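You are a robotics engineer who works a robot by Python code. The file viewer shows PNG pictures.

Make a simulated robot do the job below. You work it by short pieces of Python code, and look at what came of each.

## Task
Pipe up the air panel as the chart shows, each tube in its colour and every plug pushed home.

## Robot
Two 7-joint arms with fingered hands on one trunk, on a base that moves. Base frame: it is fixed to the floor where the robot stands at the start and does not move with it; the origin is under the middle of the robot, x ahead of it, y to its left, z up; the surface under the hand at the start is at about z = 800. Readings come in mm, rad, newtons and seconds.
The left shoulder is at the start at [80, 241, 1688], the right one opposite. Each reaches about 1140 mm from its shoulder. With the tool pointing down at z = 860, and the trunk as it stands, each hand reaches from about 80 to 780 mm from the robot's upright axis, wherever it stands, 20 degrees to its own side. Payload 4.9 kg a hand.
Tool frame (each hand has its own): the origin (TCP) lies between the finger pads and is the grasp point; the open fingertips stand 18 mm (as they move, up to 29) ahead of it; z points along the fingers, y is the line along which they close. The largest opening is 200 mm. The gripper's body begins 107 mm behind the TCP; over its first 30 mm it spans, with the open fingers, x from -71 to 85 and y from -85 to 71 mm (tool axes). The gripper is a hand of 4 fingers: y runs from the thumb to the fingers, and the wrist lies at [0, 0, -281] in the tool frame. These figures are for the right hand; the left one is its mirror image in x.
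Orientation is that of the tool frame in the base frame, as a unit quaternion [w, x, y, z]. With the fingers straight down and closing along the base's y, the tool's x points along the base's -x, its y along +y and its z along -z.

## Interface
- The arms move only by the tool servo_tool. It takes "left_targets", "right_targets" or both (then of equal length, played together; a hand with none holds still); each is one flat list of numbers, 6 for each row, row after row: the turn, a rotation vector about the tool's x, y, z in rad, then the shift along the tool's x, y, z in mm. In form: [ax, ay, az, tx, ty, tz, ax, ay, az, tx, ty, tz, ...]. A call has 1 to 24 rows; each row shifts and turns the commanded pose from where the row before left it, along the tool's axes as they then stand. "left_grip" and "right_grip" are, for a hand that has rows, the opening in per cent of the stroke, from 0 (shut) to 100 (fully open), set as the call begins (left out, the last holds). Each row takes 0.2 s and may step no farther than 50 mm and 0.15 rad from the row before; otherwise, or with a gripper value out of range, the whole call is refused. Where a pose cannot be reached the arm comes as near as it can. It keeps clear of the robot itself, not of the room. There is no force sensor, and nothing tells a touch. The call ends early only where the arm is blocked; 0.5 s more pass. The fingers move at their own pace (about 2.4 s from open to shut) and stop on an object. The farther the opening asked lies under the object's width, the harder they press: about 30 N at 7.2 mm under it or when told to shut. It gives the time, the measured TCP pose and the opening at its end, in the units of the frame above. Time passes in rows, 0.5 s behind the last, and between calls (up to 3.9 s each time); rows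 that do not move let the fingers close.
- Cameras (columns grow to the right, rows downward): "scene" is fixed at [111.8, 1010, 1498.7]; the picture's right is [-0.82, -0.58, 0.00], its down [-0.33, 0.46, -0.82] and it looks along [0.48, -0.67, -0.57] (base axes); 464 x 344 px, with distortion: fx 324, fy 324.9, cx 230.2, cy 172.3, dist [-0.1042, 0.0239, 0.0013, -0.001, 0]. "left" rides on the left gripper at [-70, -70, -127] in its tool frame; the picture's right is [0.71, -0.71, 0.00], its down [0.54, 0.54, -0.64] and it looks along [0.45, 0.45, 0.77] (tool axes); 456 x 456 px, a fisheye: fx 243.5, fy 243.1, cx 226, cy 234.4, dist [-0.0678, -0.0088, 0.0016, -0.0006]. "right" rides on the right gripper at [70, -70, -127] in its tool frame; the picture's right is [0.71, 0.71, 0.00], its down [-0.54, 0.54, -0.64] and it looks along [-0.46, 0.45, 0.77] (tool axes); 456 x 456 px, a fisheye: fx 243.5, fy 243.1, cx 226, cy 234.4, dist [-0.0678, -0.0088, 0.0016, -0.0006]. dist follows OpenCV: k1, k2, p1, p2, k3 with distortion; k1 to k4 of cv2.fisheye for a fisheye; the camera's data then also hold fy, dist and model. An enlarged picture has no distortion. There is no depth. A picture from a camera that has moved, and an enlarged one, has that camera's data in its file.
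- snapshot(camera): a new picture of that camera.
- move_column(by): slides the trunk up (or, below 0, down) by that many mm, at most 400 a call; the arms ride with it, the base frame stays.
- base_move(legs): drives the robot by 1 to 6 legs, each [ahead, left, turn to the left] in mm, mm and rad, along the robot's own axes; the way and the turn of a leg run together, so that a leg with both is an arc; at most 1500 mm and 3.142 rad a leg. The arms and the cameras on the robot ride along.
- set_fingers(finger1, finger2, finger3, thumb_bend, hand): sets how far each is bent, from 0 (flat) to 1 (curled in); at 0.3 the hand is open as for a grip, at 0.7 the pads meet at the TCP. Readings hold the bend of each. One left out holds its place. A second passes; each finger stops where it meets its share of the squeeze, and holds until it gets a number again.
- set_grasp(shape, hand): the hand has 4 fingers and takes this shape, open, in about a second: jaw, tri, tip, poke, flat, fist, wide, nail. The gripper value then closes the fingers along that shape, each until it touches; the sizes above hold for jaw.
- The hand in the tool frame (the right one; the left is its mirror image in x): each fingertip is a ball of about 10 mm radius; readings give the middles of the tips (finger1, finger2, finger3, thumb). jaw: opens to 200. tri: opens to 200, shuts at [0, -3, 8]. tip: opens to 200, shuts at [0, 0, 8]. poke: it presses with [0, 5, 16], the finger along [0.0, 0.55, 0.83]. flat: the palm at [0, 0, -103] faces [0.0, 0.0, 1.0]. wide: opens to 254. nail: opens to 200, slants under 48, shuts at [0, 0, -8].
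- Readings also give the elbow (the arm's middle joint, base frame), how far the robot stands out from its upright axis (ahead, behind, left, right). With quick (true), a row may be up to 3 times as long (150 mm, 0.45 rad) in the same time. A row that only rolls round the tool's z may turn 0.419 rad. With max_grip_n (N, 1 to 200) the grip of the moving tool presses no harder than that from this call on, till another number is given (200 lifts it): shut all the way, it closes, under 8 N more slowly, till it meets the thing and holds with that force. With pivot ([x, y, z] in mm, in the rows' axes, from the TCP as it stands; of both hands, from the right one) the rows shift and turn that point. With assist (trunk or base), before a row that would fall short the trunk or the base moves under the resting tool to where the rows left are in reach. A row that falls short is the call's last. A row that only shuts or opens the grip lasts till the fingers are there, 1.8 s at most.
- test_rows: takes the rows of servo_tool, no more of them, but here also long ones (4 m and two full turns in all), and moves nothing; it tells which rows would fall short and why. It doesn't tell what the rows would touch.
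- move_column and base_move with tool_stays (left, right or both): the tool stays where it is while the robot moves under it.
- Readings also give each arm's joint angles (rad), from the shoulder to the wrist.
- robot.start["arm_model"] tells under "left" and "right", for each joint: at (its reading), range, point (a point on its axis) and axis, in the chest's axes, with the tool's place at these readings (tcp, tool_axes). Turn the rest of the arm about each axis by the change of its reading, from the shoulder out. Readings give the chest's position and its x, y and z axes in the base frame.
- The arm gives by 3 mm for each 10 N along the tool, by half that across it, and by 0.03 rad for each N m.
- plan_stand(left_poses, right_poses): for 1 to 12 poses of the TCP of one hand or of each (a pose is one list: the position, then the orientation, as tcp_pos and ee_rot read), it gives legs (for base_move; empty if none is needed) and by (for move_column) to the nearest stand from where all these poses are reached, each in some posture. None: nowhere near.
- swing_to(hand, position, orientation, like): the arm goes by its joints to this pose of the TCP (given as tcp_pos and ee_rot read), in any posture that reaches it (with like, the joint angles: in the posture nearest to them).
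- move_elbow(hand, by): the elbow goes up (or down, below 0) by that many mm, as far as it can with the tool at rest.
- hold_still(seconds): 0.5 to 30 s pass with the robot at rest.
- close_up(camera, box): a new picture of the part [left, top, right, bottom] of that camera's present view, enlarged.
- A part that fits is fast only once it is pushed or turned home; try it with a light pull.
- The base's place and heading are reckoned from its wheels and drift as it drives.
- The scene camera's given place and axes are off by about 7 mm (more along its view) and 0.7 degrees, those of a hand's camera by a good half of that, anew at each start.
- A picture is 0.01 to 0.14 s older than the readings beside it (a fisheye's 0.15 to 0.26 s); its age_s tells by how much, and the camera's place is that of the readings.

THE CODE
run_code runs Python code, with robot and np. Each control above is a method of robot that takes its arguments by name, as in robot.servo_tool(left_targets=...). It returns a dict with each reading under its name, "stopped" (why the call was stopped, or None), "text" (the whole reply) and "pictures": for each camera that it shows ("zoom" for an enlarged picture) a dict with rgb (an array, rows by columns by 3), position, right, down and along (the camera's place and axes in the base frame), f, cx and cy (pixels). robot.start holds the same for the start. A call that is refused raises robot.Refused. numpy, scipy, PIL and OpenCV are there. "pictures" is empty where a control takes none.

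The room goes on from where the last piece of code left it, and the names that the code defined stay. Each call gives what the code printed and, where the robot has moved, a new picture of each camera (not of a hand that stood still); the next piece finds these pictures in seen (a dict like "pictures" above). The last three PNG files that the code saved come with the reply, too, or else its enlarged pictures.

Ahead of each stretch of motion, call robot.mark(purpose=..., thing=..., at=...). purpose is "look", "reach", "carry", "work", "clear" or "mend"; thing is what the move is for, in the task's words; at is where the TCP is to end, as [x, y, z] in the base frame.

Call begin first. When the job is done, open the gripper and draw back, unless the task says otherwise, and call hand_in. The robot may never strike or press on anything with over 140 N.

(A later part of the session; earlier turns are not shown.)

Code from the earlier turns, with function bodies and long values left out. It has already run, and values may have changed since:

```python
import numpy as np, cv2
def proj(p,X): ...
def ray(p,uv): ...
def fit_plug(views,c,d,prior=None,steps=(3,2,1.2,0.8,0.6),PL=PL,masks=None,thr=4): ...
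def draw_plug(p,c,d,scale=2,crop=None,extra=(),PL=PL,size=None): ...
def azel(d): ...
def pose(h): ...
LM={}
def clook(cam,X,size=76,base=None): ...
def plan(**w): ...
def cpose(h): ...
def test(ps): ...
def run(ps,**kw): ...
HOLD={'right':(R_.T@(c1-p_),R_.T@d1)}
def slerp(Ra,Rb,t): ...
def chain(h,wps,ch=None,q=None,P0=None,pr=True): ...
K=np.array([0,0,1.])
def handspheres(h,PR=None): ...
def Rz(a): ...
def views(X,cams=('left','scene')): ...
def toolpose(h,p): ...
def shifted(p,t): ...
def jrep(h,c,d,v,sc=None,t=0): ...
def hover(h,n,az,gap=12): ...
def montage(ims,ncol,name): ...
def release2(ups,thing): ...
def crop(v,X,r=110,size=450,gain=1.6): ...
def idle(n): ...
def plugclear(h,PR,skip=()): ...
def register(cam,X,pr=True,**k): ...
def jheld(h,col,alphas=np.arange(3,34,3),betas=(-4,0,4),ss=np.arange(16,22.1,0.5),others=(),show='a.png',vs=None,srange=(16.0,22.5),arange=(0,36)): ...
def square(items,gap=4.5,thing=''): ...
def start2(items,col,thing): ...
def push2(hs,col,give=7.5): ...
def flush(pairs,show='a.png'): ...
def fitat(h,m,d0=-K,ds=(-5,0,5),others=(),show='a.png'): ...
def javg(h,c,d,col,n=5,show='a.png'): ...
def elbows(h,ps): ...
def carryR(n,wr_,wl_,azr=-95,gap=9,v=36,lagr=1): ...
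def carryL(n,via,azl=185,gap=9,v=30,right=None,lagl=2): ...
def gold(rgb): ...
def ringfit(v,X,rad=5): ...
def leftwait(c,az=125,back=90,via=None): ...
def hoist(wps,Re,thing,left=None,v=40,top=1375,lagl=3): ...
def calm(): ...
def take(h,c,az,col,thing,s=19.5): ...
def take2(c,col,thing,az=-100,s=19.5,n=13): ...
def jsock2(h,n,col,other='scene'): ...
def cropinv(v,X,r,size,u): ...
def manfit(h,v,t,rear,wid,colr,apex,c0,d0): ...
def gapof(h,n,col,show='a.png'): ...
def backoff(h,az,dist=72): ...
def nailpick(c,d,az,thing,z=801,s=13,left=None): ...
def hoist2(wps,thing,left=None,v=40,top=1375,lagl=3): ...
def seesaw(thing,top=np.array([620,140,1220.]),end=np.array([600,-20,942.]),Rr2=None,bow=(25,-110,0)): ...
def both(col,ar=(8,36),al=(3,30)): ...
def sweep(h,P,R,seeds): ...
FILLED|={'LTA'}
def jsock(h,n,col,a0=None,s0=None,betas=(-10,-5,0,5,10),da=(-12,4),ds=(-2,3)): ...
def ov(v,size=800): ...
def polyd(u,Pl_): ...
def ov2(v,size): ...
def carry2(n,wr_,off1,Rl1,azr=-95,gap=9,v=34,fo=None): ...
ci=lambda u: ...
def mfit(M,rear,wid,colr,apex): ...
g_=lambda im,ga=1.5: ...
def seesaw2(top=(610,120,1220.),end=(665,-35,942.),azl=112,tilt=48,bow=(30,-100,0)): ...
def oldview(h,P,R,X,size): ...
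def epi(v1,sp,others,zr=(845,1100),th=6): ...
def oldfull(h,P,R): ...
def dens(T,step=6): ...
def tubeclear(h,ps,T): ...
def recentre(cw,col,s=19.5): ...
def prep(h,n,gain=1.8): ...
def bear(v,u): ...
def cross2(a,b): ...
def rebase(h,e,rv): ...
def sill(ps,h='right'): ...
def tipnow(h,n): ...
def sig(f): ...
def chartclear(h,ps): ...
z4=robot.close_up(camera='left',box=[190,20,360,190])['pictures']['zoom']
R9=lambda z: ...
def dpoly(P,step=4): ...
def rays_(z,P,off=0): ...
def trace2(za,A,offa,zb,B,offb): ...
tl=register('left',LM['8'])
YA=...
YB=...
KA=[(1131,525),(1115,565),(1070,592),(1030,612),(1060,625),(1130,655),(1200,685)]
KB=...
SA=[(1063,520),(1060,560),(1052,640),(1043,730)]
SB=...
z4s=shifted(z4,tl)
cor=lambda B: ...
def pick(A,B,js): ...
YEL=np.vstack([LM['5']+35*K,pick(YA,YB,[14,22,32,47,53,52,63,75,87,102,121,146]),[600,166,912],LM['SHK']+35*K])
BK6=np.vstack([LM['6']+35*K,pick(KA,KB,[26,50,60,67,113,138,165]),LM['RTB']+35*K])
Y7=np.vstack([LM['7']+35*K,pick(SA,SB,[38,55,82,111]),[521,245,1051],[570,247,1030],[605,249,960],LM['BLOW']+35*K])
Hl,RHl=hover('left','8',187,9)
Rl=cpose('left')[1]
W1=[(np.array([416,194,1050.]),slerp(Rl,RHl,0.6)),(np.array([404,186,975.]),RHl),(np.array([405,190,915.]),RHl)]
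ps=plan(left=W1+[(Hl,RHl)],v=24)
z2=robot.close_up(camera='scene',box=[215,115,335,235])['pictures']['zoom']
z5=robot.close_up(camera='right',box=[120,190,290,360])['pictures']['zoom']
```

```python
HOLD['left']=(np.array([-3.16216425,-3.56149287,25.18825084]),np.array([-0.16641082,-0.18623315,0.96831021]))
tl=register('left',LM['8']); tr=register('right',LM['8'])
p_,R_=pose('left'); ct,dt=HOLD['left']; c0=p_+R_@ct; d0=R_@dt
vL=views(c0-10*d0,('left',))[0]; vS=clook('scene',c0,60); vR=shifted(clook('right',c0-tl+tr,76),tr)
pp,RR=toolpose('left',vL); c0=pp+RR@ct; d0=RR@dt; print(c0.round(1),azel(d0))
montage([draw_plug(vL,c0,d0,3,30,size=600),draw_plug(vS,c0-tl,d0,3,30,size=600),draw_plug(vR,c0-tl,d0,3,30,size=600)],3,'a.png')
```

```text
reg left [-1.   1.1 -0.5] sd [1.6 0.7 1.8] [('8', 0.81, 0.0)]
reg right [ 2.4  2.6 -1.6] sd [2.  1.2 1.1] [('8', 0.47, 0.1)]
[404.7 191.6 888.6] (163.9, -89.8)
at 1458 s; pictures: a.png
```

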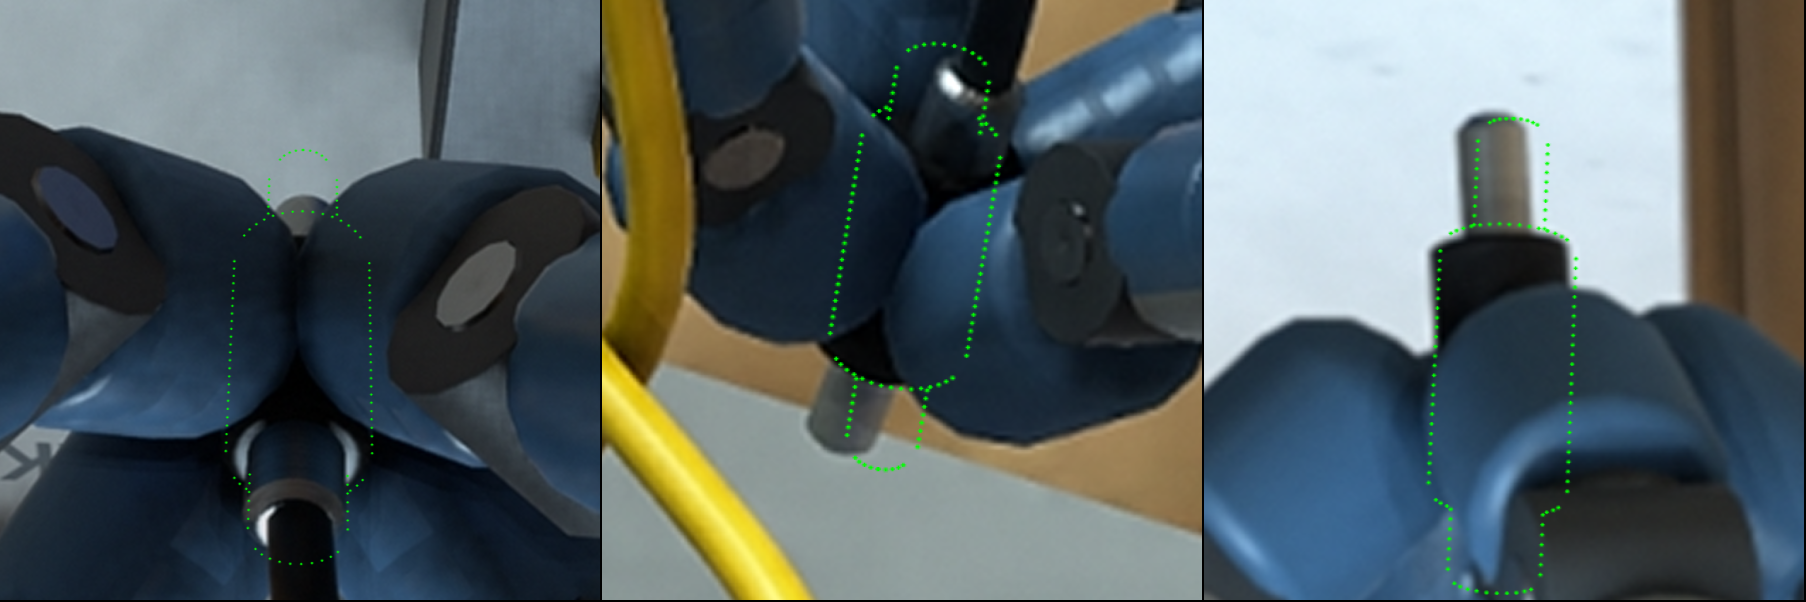

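```python
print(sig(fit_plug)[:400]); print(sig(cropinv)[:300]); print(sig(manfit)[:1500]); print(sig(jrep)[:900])
c,d=jheld('left','black',alphas=np.arange(-6,12,2.),betas=(-5,0,5),vs=[vL],show=None,srange=(15,21),arange=(0,14))
montage([draw_plug(vL,c,d,3,30,size=600),draw_plug(vS,c-tl,d,3,30,size=600),draw_plug(vR,c-tl,d,3,30,size=600)],3,'a.png')
```

```text
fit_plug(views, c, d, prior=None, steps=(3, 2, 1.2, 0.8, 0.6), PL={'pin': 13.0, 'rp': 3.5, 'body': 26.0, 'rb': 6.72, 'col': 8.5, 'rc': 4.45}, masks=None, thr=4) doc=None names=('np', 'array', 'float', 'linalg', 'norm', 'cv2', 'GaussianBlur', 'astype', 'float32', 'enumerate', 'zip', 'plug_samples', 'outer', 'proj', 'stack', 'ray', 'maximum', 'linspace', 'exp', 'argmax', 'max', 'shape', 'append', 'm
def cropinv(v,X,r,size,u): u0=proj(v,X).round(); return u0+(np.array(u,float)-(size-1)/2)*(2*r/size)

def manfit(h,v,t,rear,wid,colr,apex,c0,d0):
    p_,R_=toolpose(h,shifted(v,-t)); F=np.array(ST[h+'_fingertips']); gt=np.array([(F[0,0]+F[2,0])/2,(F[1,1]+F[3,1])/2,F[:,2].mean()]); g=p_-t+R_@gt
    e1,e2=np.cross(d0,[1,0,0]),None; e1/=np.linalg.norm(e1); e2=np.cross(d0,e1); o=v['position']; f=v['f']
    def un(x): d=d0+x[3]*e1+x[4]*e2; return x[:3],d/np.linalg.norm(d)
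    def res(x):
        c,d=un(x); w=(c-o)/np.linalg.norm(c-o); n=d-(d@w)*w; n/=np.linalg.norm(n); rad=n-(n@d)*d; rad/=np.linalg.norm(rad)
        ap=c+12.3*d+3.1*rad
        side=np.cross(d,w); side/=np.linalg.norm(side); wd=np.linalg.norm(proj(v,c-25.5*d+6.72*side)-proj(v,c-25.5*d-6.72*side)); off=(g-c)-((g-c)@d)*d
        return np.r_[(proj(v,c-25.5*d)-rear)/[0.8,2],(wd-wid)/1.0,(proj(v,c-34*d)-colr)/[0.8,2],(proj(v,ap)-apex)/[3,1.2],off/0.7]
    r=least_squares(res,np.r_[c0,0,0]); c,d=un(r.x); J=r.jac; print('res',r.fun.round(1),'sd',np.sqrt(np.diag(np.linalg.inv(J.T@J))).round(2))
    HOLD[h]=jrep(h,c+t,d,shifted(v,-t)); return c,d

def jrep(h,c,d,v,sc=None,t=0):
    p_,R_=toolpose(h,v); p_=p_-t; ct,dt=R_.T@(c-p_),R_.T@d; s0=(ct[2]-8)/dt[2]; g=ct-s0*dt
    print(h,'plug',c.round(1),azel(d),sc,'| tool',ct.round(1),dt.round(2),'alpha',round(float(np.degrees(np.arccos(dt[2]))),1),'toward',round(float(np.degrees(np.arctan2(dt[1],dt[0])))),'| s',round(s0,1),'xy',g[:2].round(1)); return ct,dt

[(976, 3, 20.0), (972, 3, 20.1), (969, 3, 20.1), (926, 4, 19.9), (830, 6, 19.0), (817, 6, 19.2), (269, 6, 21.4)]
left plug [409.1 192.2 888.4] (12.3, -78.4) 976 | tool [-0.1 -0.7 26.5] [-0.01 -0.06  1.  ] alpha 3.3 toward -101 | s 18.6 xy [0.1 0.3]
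at 1458 s; pictures: a.png
```

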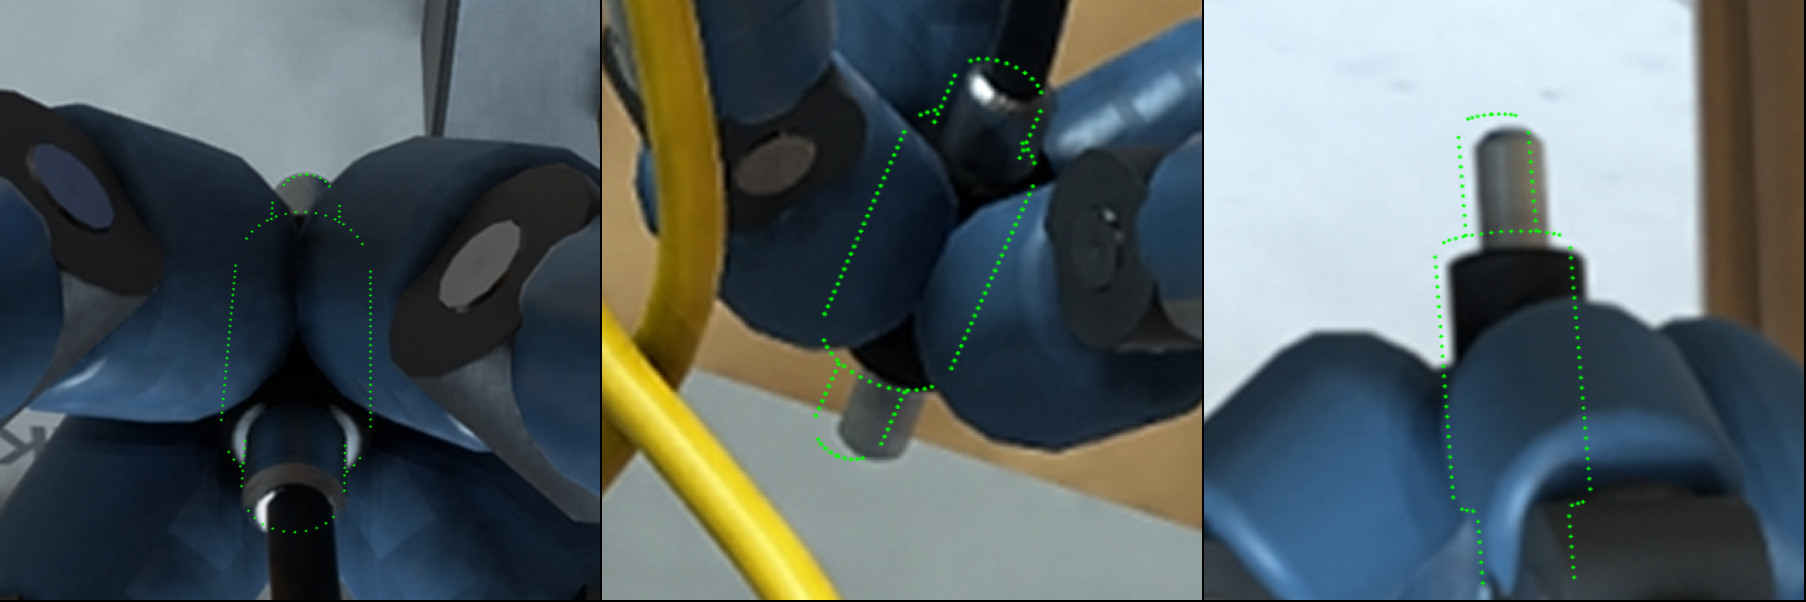

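```python
Hl,RHl=hover('left','8',187,8); Pl,Rl=cpose('left'); e=pose('left')[0]-Pl; Hc=Hl-e+[0,1.5,0]
print(Hl.round(1),azel(-RHl[:,2]))
W=[(np.array([412,204,Hc[2]+8]),slerp(Rl,RHl,0.3)),(Hc,RHl)]
ps=plan(left=W,v=14); print(test(ps),len(ps['left'][0])); print([plugclear('left',(p,r)) for p,r in zip(*ps['left'])],plugclear('left',hover('left','8',187,-13)))
for nm,T in (('Y7',Y7),('YEL',YEL),('BK6',BK6)): print(nm,tubeclear('left',ps,T))
robot.mark(purpose='carry',thing='black tube 8-TSB: plug to port 8',at=Hl.tolist()); run(ps)
def jsock3(h,n,col):
    t=register(h,LM[n]); vs=views(LM[n]+[0,0,20],(h,)); ct,dt=HOLD[h]
    c,d=jheld(h,col,alphas=np.arange(-4,16,2.),betas=(-6,-3,0,3,6),vs=vs,show=None,srange=(16,21),arange=(0,16)); c=c-t
    print('tip-hole',(c+13*d-LM[n]).round(1),azel(d)); tr=register('right',LM[n],pr=False); print(tr.round(1))
    montage([draw_plug(shifted(vs[0],t),c,d,3,34,size=600,extra=[LM[n]]),draw_plug(clook('scene',LM[n]+[0,0,12],60),c,d,3,30,size=600,extra=[LM[n]]),draw_plug(shifted(clook('right',LM[n]+[0,0,12],76),tr),c,d,3,30,size=600,extra=[LM[n]])],3,'a.png'); return c,d
c,d=jsock3('left','8','black')
z2=robot.close_up(camera='scene',box=[215,115,335,235])['pictures']['zoom']; z5=robot.close_up(camera='right',box=[120,190,290,360])['pictures']['zoom']
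montage([R9(z2),R9(z5)],2,'b.png')
```

```text
[426.1 239.8 891.8] (153.1, 86.7)
every row is in reach 7
[66.8, 59.5, 46.7, 36.2, 25.7, 16.0, 12.2] 5.2
Y7 [6, 2, -5, -11, -14, -15, -20]
YEL [9, 2, -10, -4, 7, 4, -2]
BK6 [13, 6, -4, -9, -6, 6, 11]
left at [426.9 240.4 891.6] err [-1.9 -0.5  1.4] [0. 3. 1.] q [0.653, 1.159, -2.15, 2.103, 0.848, -1.318, 1.011] t 1459.6
reg left [0.  1.5 0.1] sd [1.3 0.2 2.1] [('8', 0.43, 0.0)]
[(1229, 2, 20.3), (1227, 2, 20.3), (1199, 16, 20.8), (1180, 15, 20.7), (912, 10, 21.8), (812, 10, 21.5), (786, 11, 21.2)]
left plug [426.1 240.3 864.1] (-32.6, -89.2) 1229 | tool [ 0.  -0.4 26.8] [-0.01 -0.04  1.  ] alpha 2.4 toward -99 | s 18.8 xy [0.2 0.4]
tip-hole [-0.7 -0.8  6.7] (-32.6, -89.2)
[ 2.4  2.6 -1.6]
at 1470 s; pictures: scene, left, a.png, b.png
```

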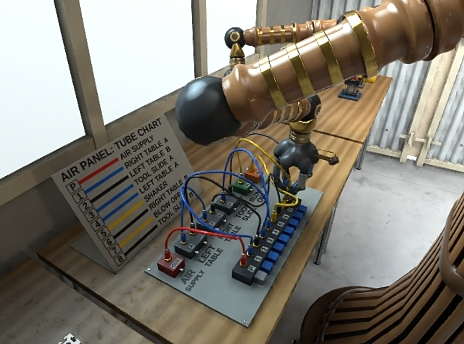

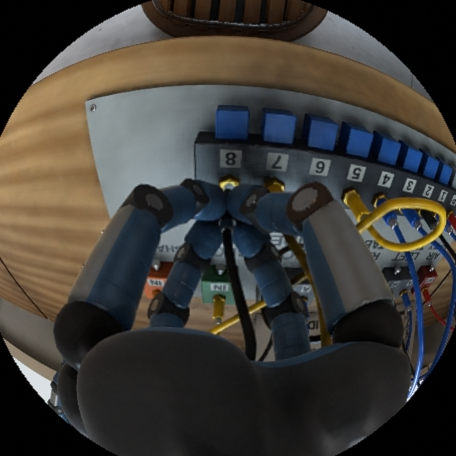

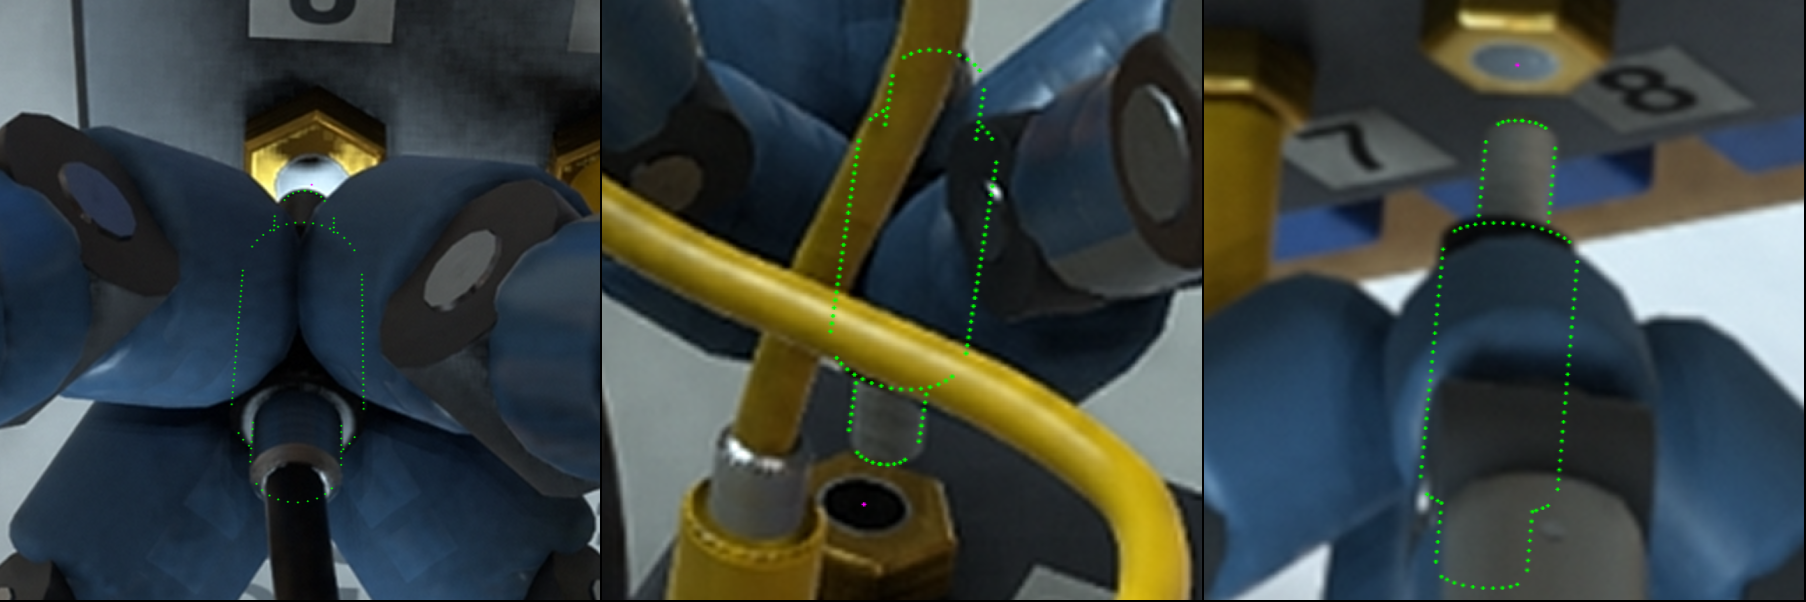

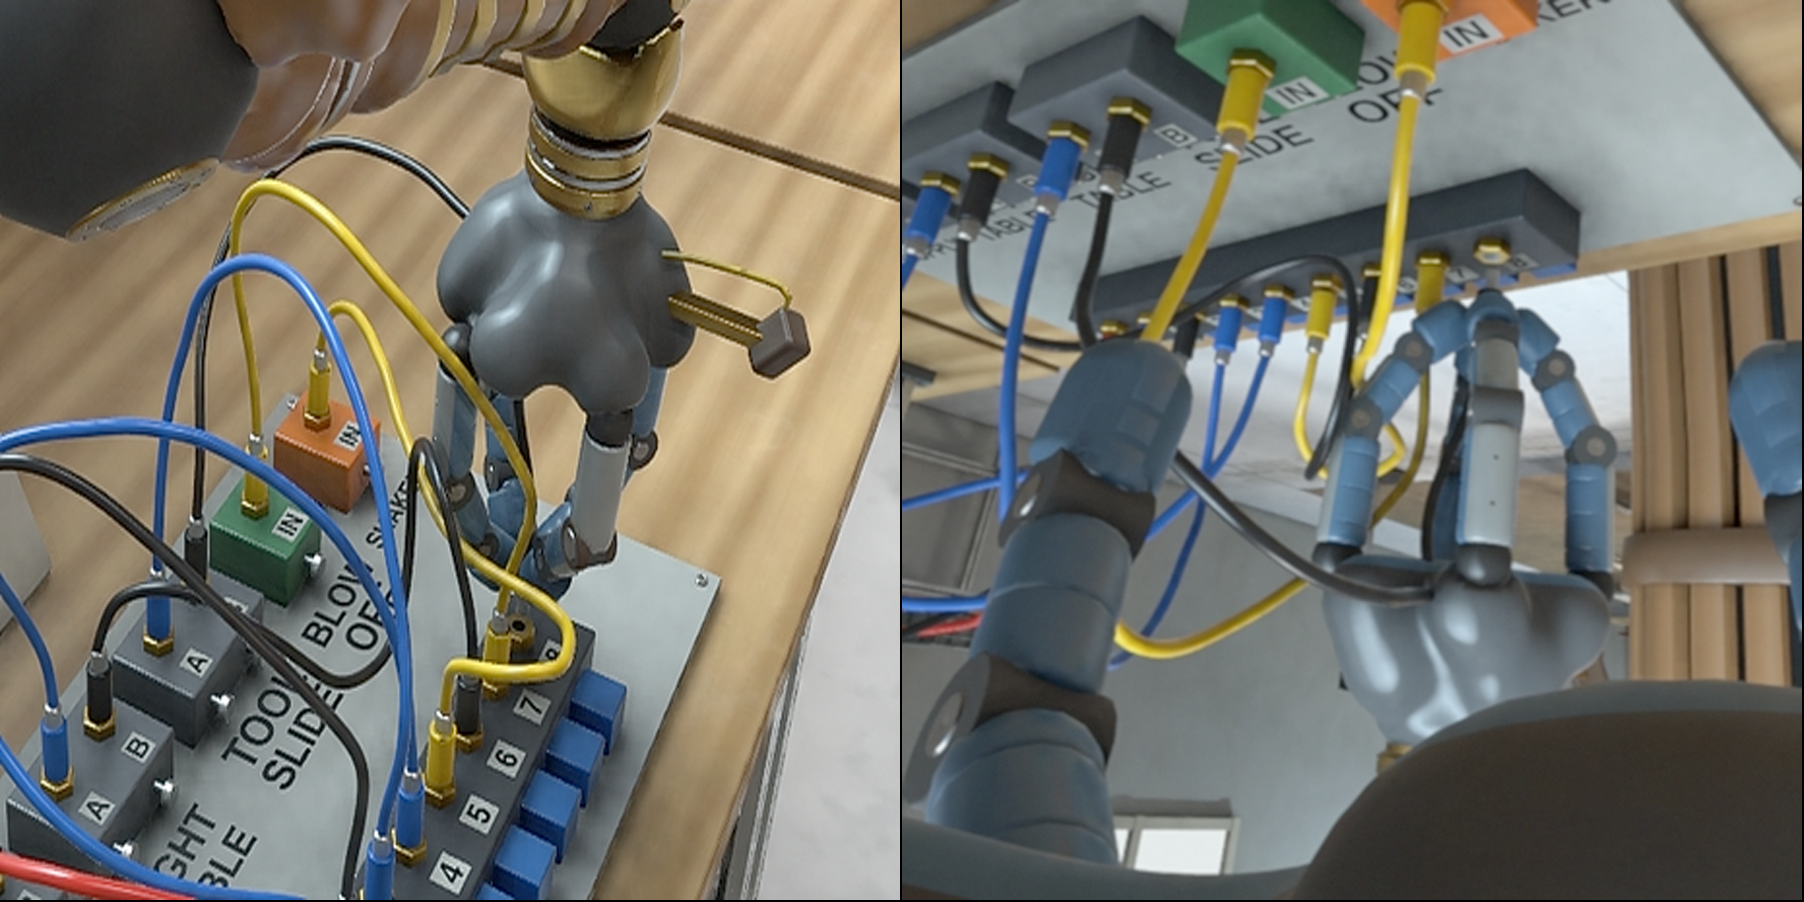

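```python
ok=start2([('left','8',c+[-0.2,0,0],d)],'black','black tube 8-TSB: plug into port 8'); print(ok)
tr=register('right',LM['8'],pr=False) if False else np.array([2.4,2.6,-1.6])
vS=clook('scene',LM['8']+[0,0,12],60); vR=shifted(clook('right',LM['8']+[0,0,12],76),tr)
montage([crop(vS,LM['8']+[0,0,8],r=100,size=600),crop(vR,LM['8']+[0,0,8],r=80,size=600)],2,'a.png')
```

```text
left at [427.6 241.4 880.8] err [-2.7 -0.   3.3] [-2. -6.  3.] q [0.646, 1.147, -2.159, 2.075, 0.845, -1.309, 0.998] t 1471.5
left no-slip tip-hole [ 0.6  2.2 -3.8] slip 0.5 give 1.9
True
at 1472 s; pictures: scene, left, b.png, a.png
```

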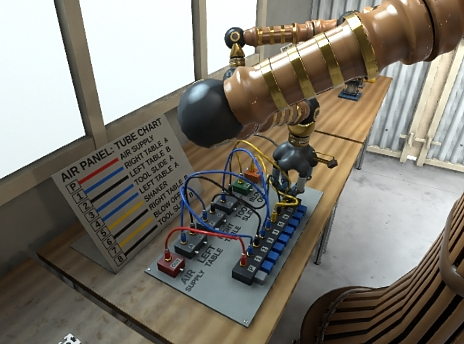

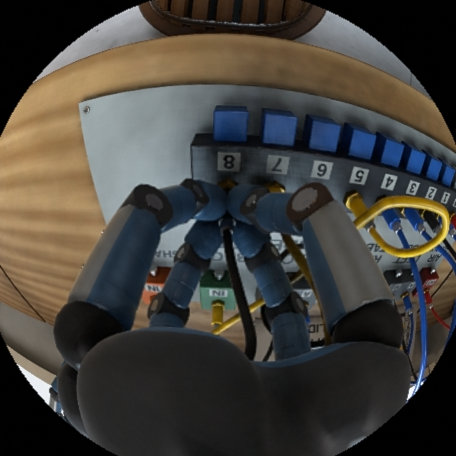

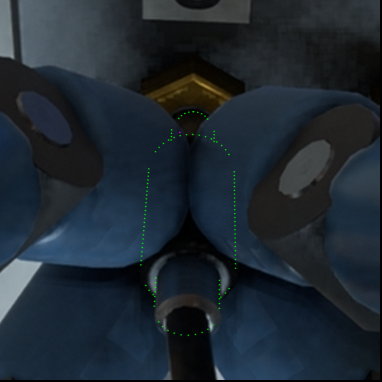

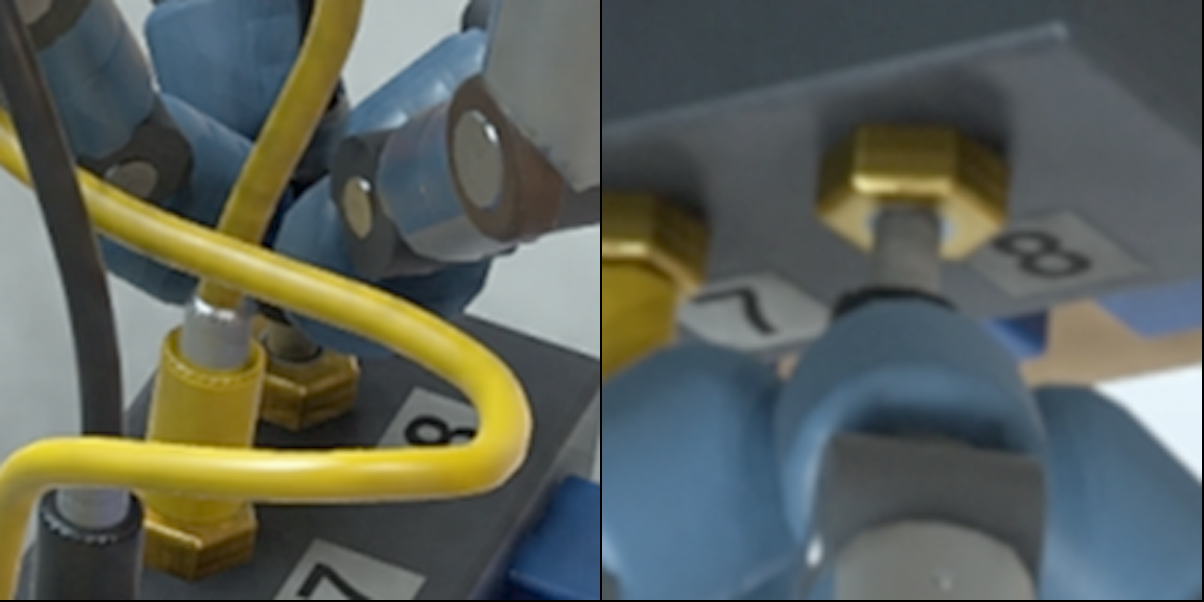

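```python
z0=pose('left')[0].copy(); push2(['left'],'black',give=8.5); print('moved',(pose('left')[0]-z0).round(1))
vS=clook('scene',LM['8']+[0,0,12],60); vR=shifted(clook('right',LM['8']+[0,0,12],76),tr)
montage([draw_plug(vS,LM['8'],-K,3,30,size=600),draw_plug(vR,LM['8'],-K,3,30,size=600)],2,'b.png')
```

```text
left at [427.4 242.4 869.5] err [-2.9  1.   7.5] [-2. -6.  3.] q [0.646, 1.134, -2.169, 2.054, 0.834, -1.297, 0.991] t 1473.1
left gap if no slip -1.4 give 6.1
moved [ -0.2   1.  -11.3]
at 1473 s; pictures: scene, left, a.png, b.png
```

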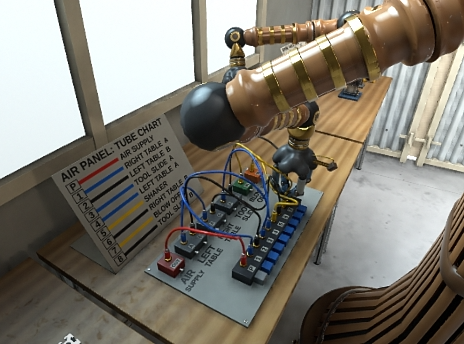

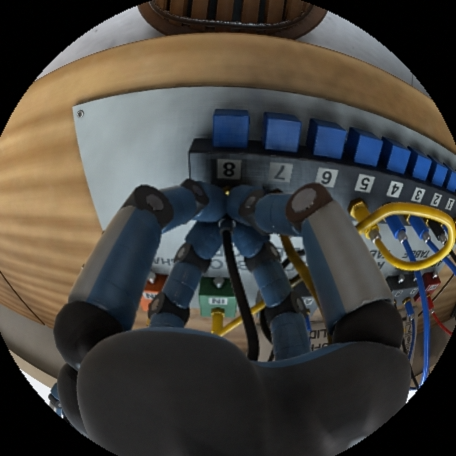

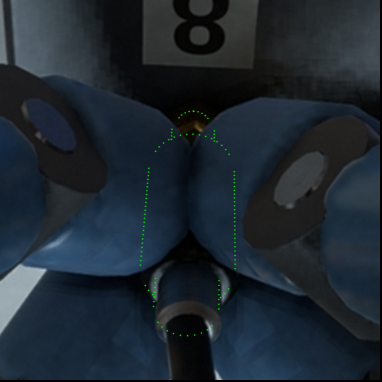

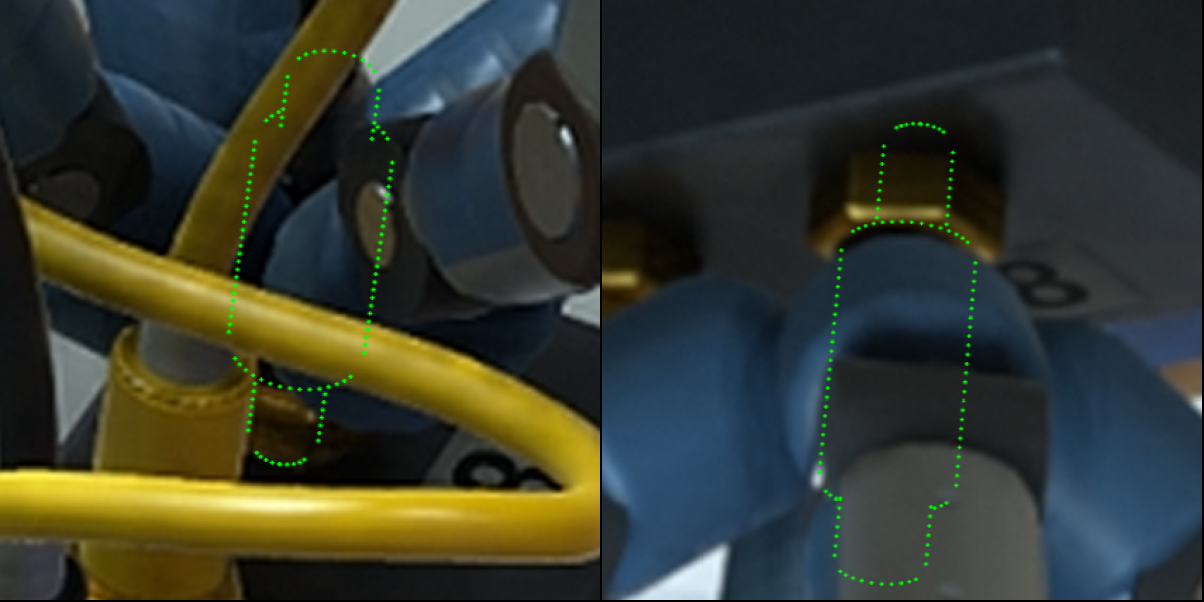

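```python
P0,R0=cpose('left'); z0=pose('left')[0].copy()
run({'left':(np.array([P0,P0-[0,0,1.5],P0-[0,0,3]]),np.array([R0]*3))}); dz=(pose('left')[0]-z0); print('moved',dz.round(1))
release2({'left':7.5+dz[2]},'black tube 8-TSB')
vS=clook('scene',LM['8']+[0,0,12],60); vR=shifted(clook('right',LM['8']+[0,0,12],76),tr); vL=shifted(views(LM['8']+[0,0,14],('left',))[0],np.array([0,1.5,0.1]))
montage([draw_plug(v,LM['8'],-K,3,30,size=600) for v in(vL,vS,vR)],3,'b.png')
```

```text
left at [427.3 242.3 869.1] err [-3.   0.9 10.1] [-2. -6.  3.] q [0.639, 1.143, -2.173, 2.056, 0.84, -1.288, 0.998] t 1473.9
moved [-0.1 -0.1 -0.4]
left at [427.2 242.4 869.7] err [-3.1  1.   3.6] [-1. -3.  1.] q [0.641, 1.145, -2.171, 2.059, 0.84, -1.293, 1.0] t 1474.5
left at [427.9 241.8 866.9] err [-2.4  0.4  0.8] [ 0. -5.  1.] q [0.641, 1.141, -2.176, 2.056, 0.834, -1.29, 1.0] t 1475.8
at 1476 s; pictures: scene, left, b.png
```

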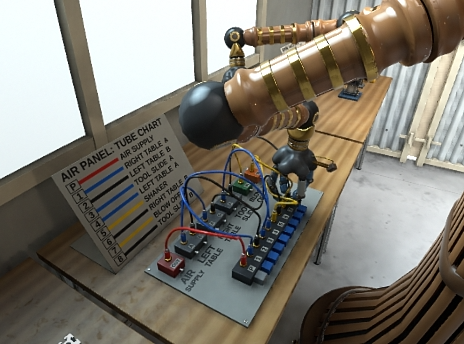

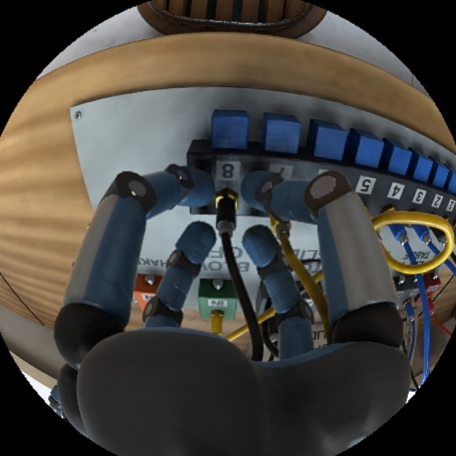

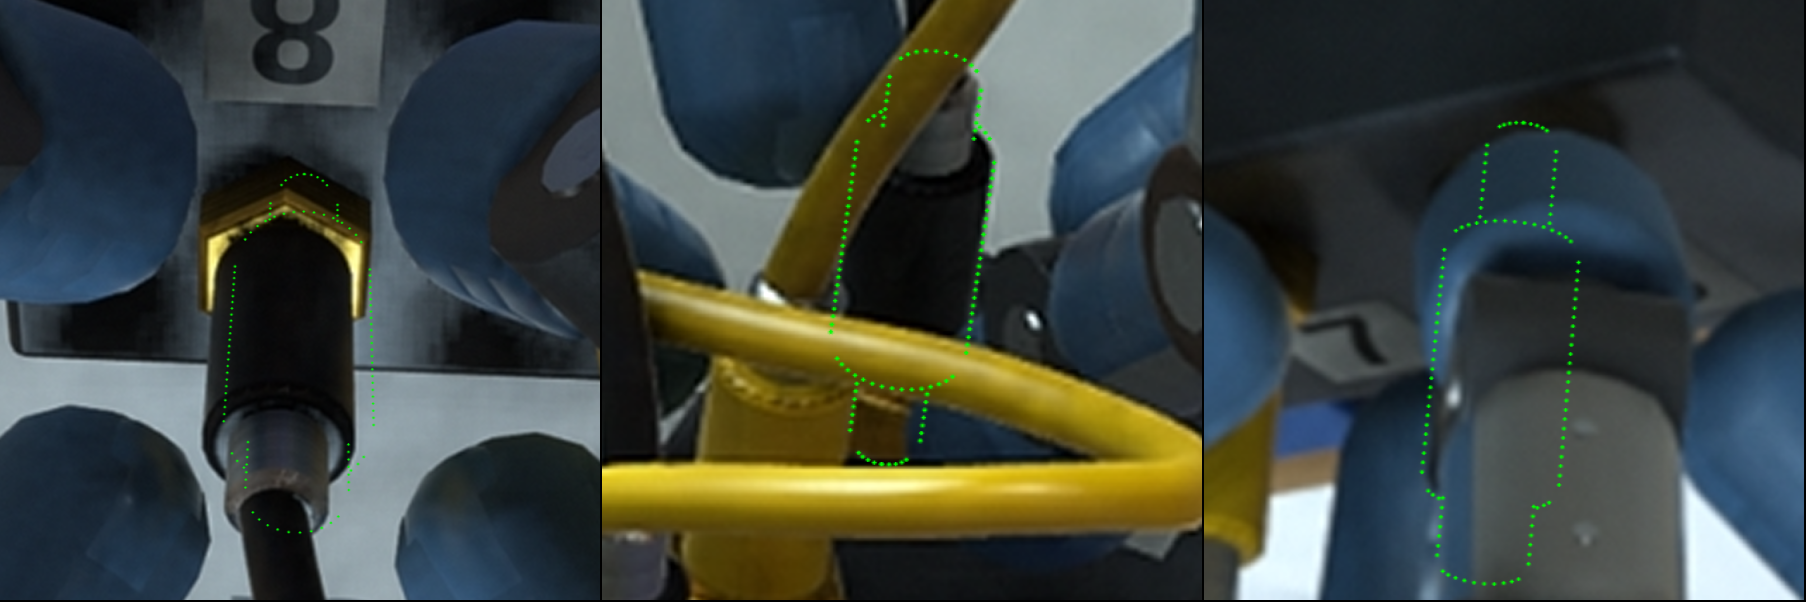

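```python
FILLED.add('8'); P0,R0=cpose('left'); e=pose('left')[0]-P0
W=[(P0+[-2,0,28],R0),(P0+[-27,-6,33],R0),(P0+[-48,-30,40],R0),(P0+[-62,-58,50],R0)]
ps=plan(left=W,v=20); print(test(ps),len(ps['left'][0])); pe={'left':(ps['left'][0]+e-[0,3,0],ps['left'][1])}
pc=[plugclear('left',(p,r)) for p,r in zip(*pe['left'])]; print(pc); print(tubeclear('left',pe,Y7))
if min(pc)>-1:
    robot.mark(purpose='clear',thing='black tube 8-TSB',at=(W[-1][0]+e).tolist()); run(ps)
    z2=robot.close_up(camera='scene',box=[215,115,335,235])['pictures']['zoom']; z5=robot.close_up(camera='right',box=[120,190,290,360])['pictures']['zoom']
    montage([R9(z2),R9(z5)],2,'b.png')
```

```text
every row is in reach 8
[7.8, 9.1, 12.1, 9.6, 12.9, 25.5, 42.4, 49.6]
[-33, -25, -14, -1, -5, -8, 7, 14]
left at [364.5 183.3 917.4] err [-3.8 -0.1  1.3] [-2. -1.  3.] q [0.522, 1.091, -2.1, 2.183, 0.827, -1.464, 1.176] t 1477.8
at 1478 s; pictures: scene, left, b.png
```

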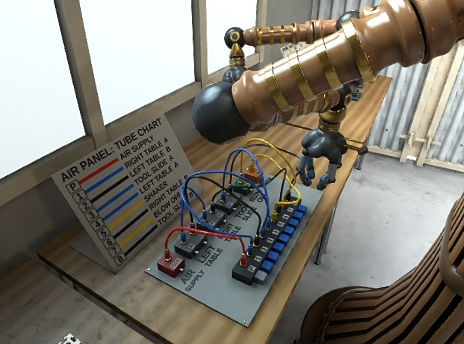

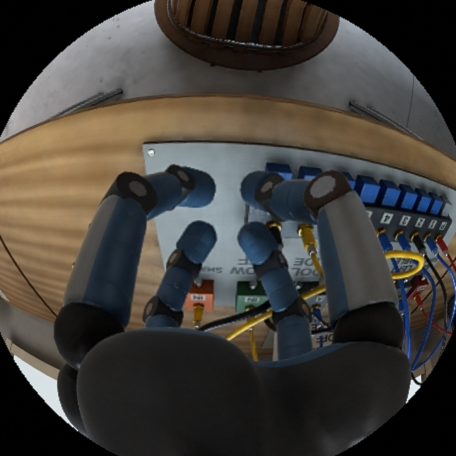

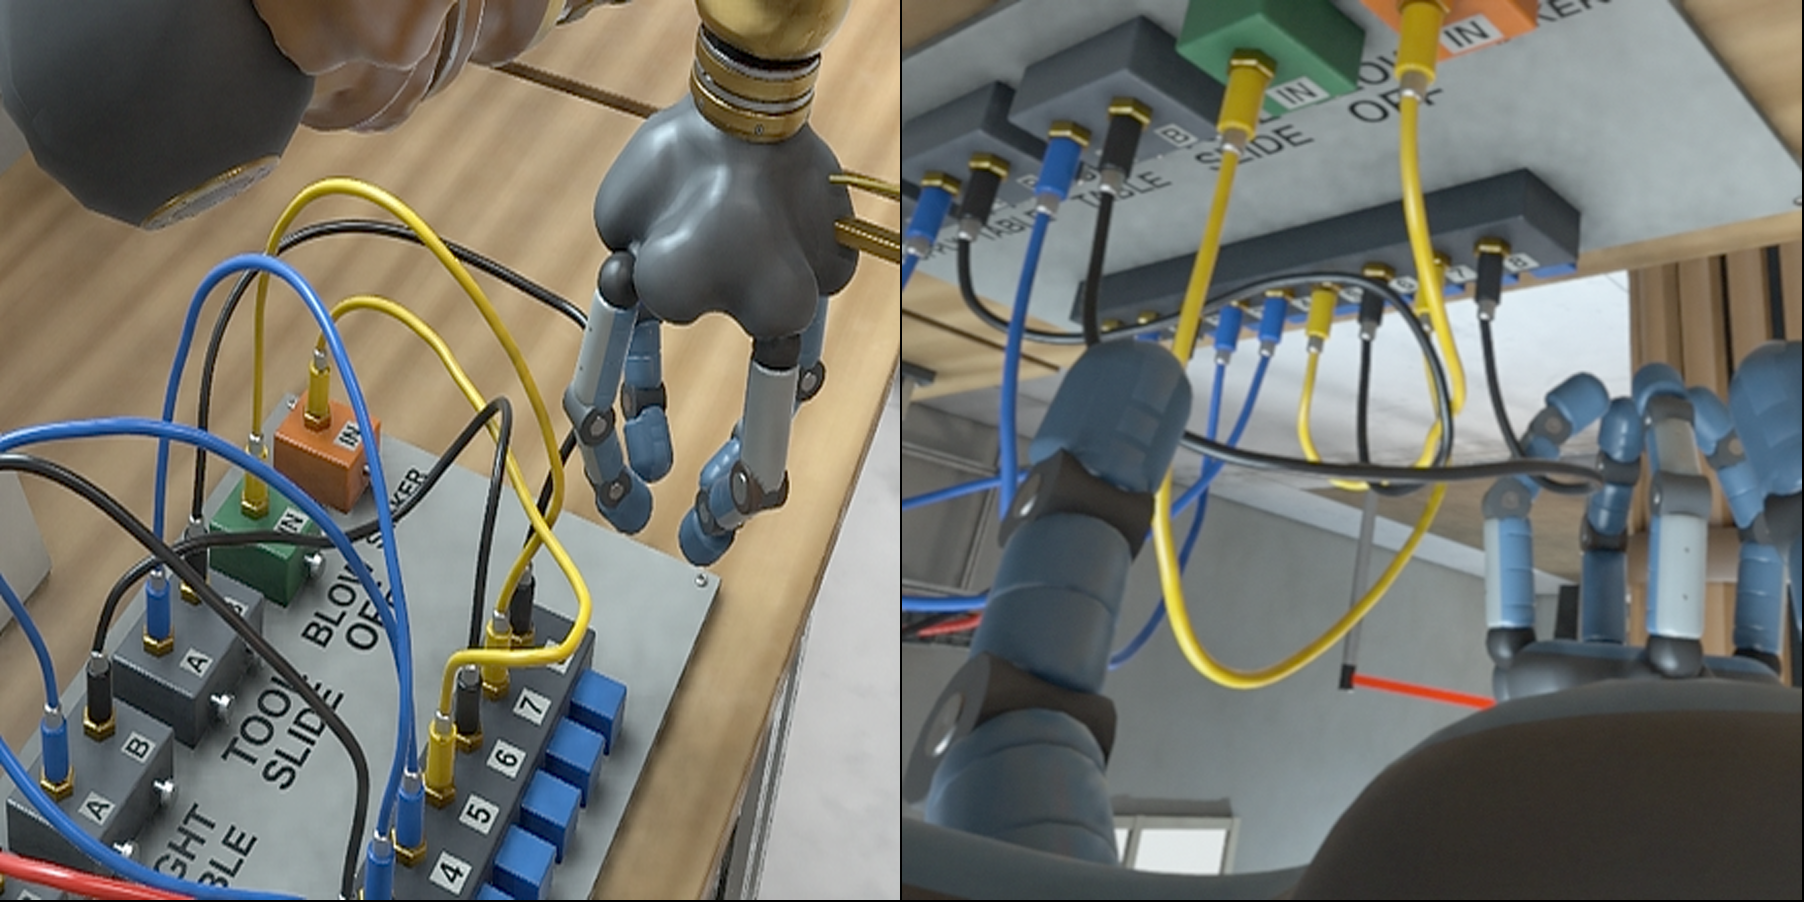

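```python
X=np.array([400,195,950.])
a=clook('right',X,76); b=clook('scene',X,60); c_=robot.close_up(camera='left',box=[160,215,330,385])['pictures']['zoom']
montage([R9(a),R9(b)],2,'a.png'); montage([R9(c_)],1,'b.png')
```

```text
at 1478 s; pictures: a.png, b.png
```

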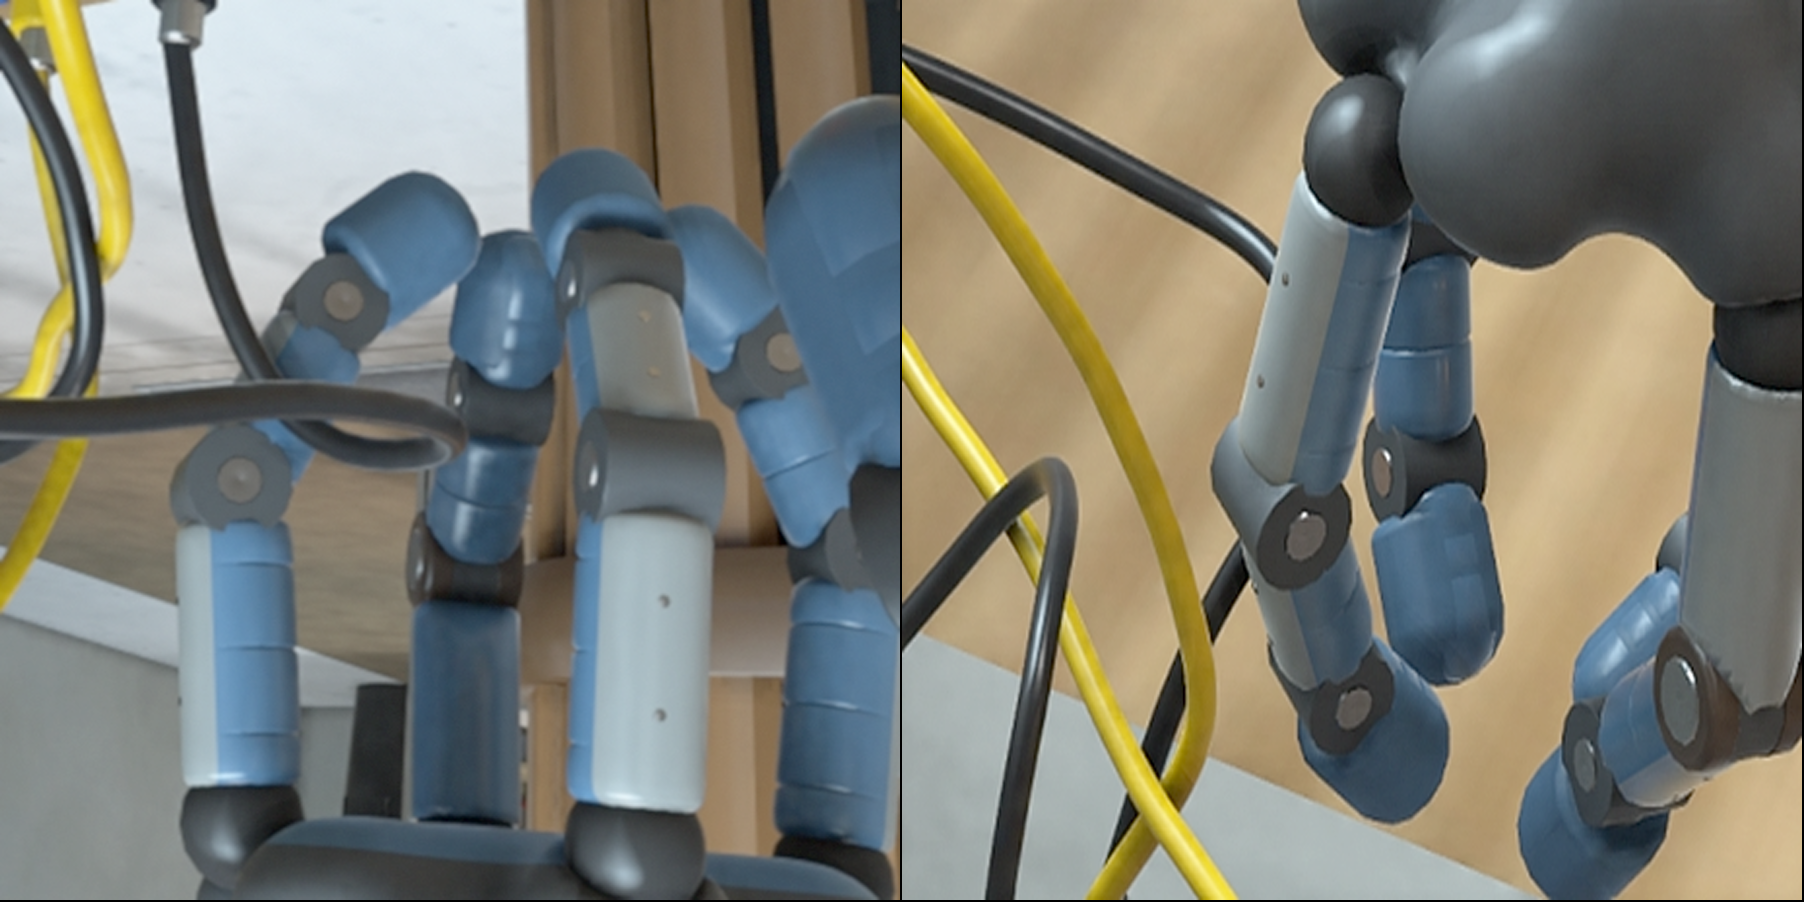

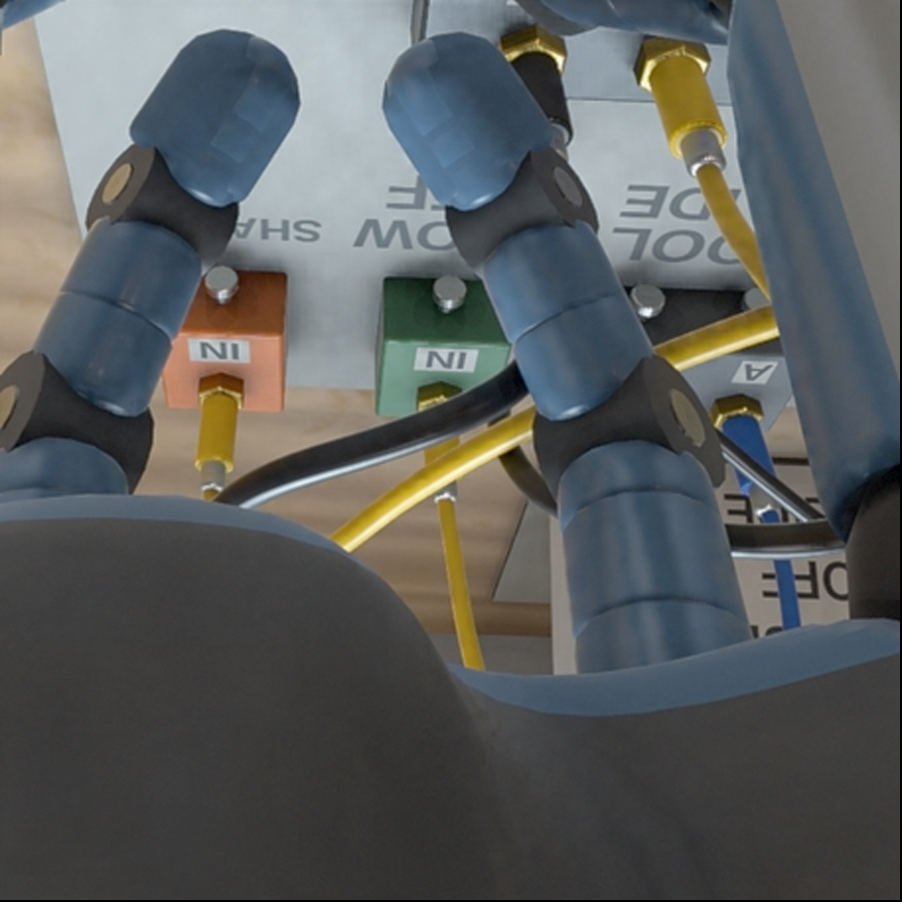

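```python
names18=['P','1','2','3','4','5','6','7','8','AIR','LTA','LTB','RTA','RTB','TSA','TSB','BLOW','SHK']
def lab(im,s):
    im=im.copy(); cv2.putText(im,s,(6,24),cv2.FONT_HERSHEY_SIMPLEX,0.8,(255,60,255),2); return im
ims=[]
for n in names18:
    v=clook('scene',LM[n]+[0,0,14],58); ims.append(lab(g_(draw_plug(v,LM[n],-K,3,27,size=380)),n))
montage(ims[:9],5,'a.png'); montage(ims[9:],5,'b.png')
ims=[]
for n in ['3','4','5','6','8','RTA','RTB','TSA','TSB','BLOW','SHK']:
    v=shifted(clook('right',LM[n]+[0,0,14],76),tr); D=np.linalg.norm(LM[n]-v['position']); ims.append(lab(crop(v,LM[n]+[0,0,10],r=int(27*v['f']/D),size=320),n))
montage(ims,6,'c.png')
```

```text
at 1478 s; pictures: a.png, b.png, c.png
```

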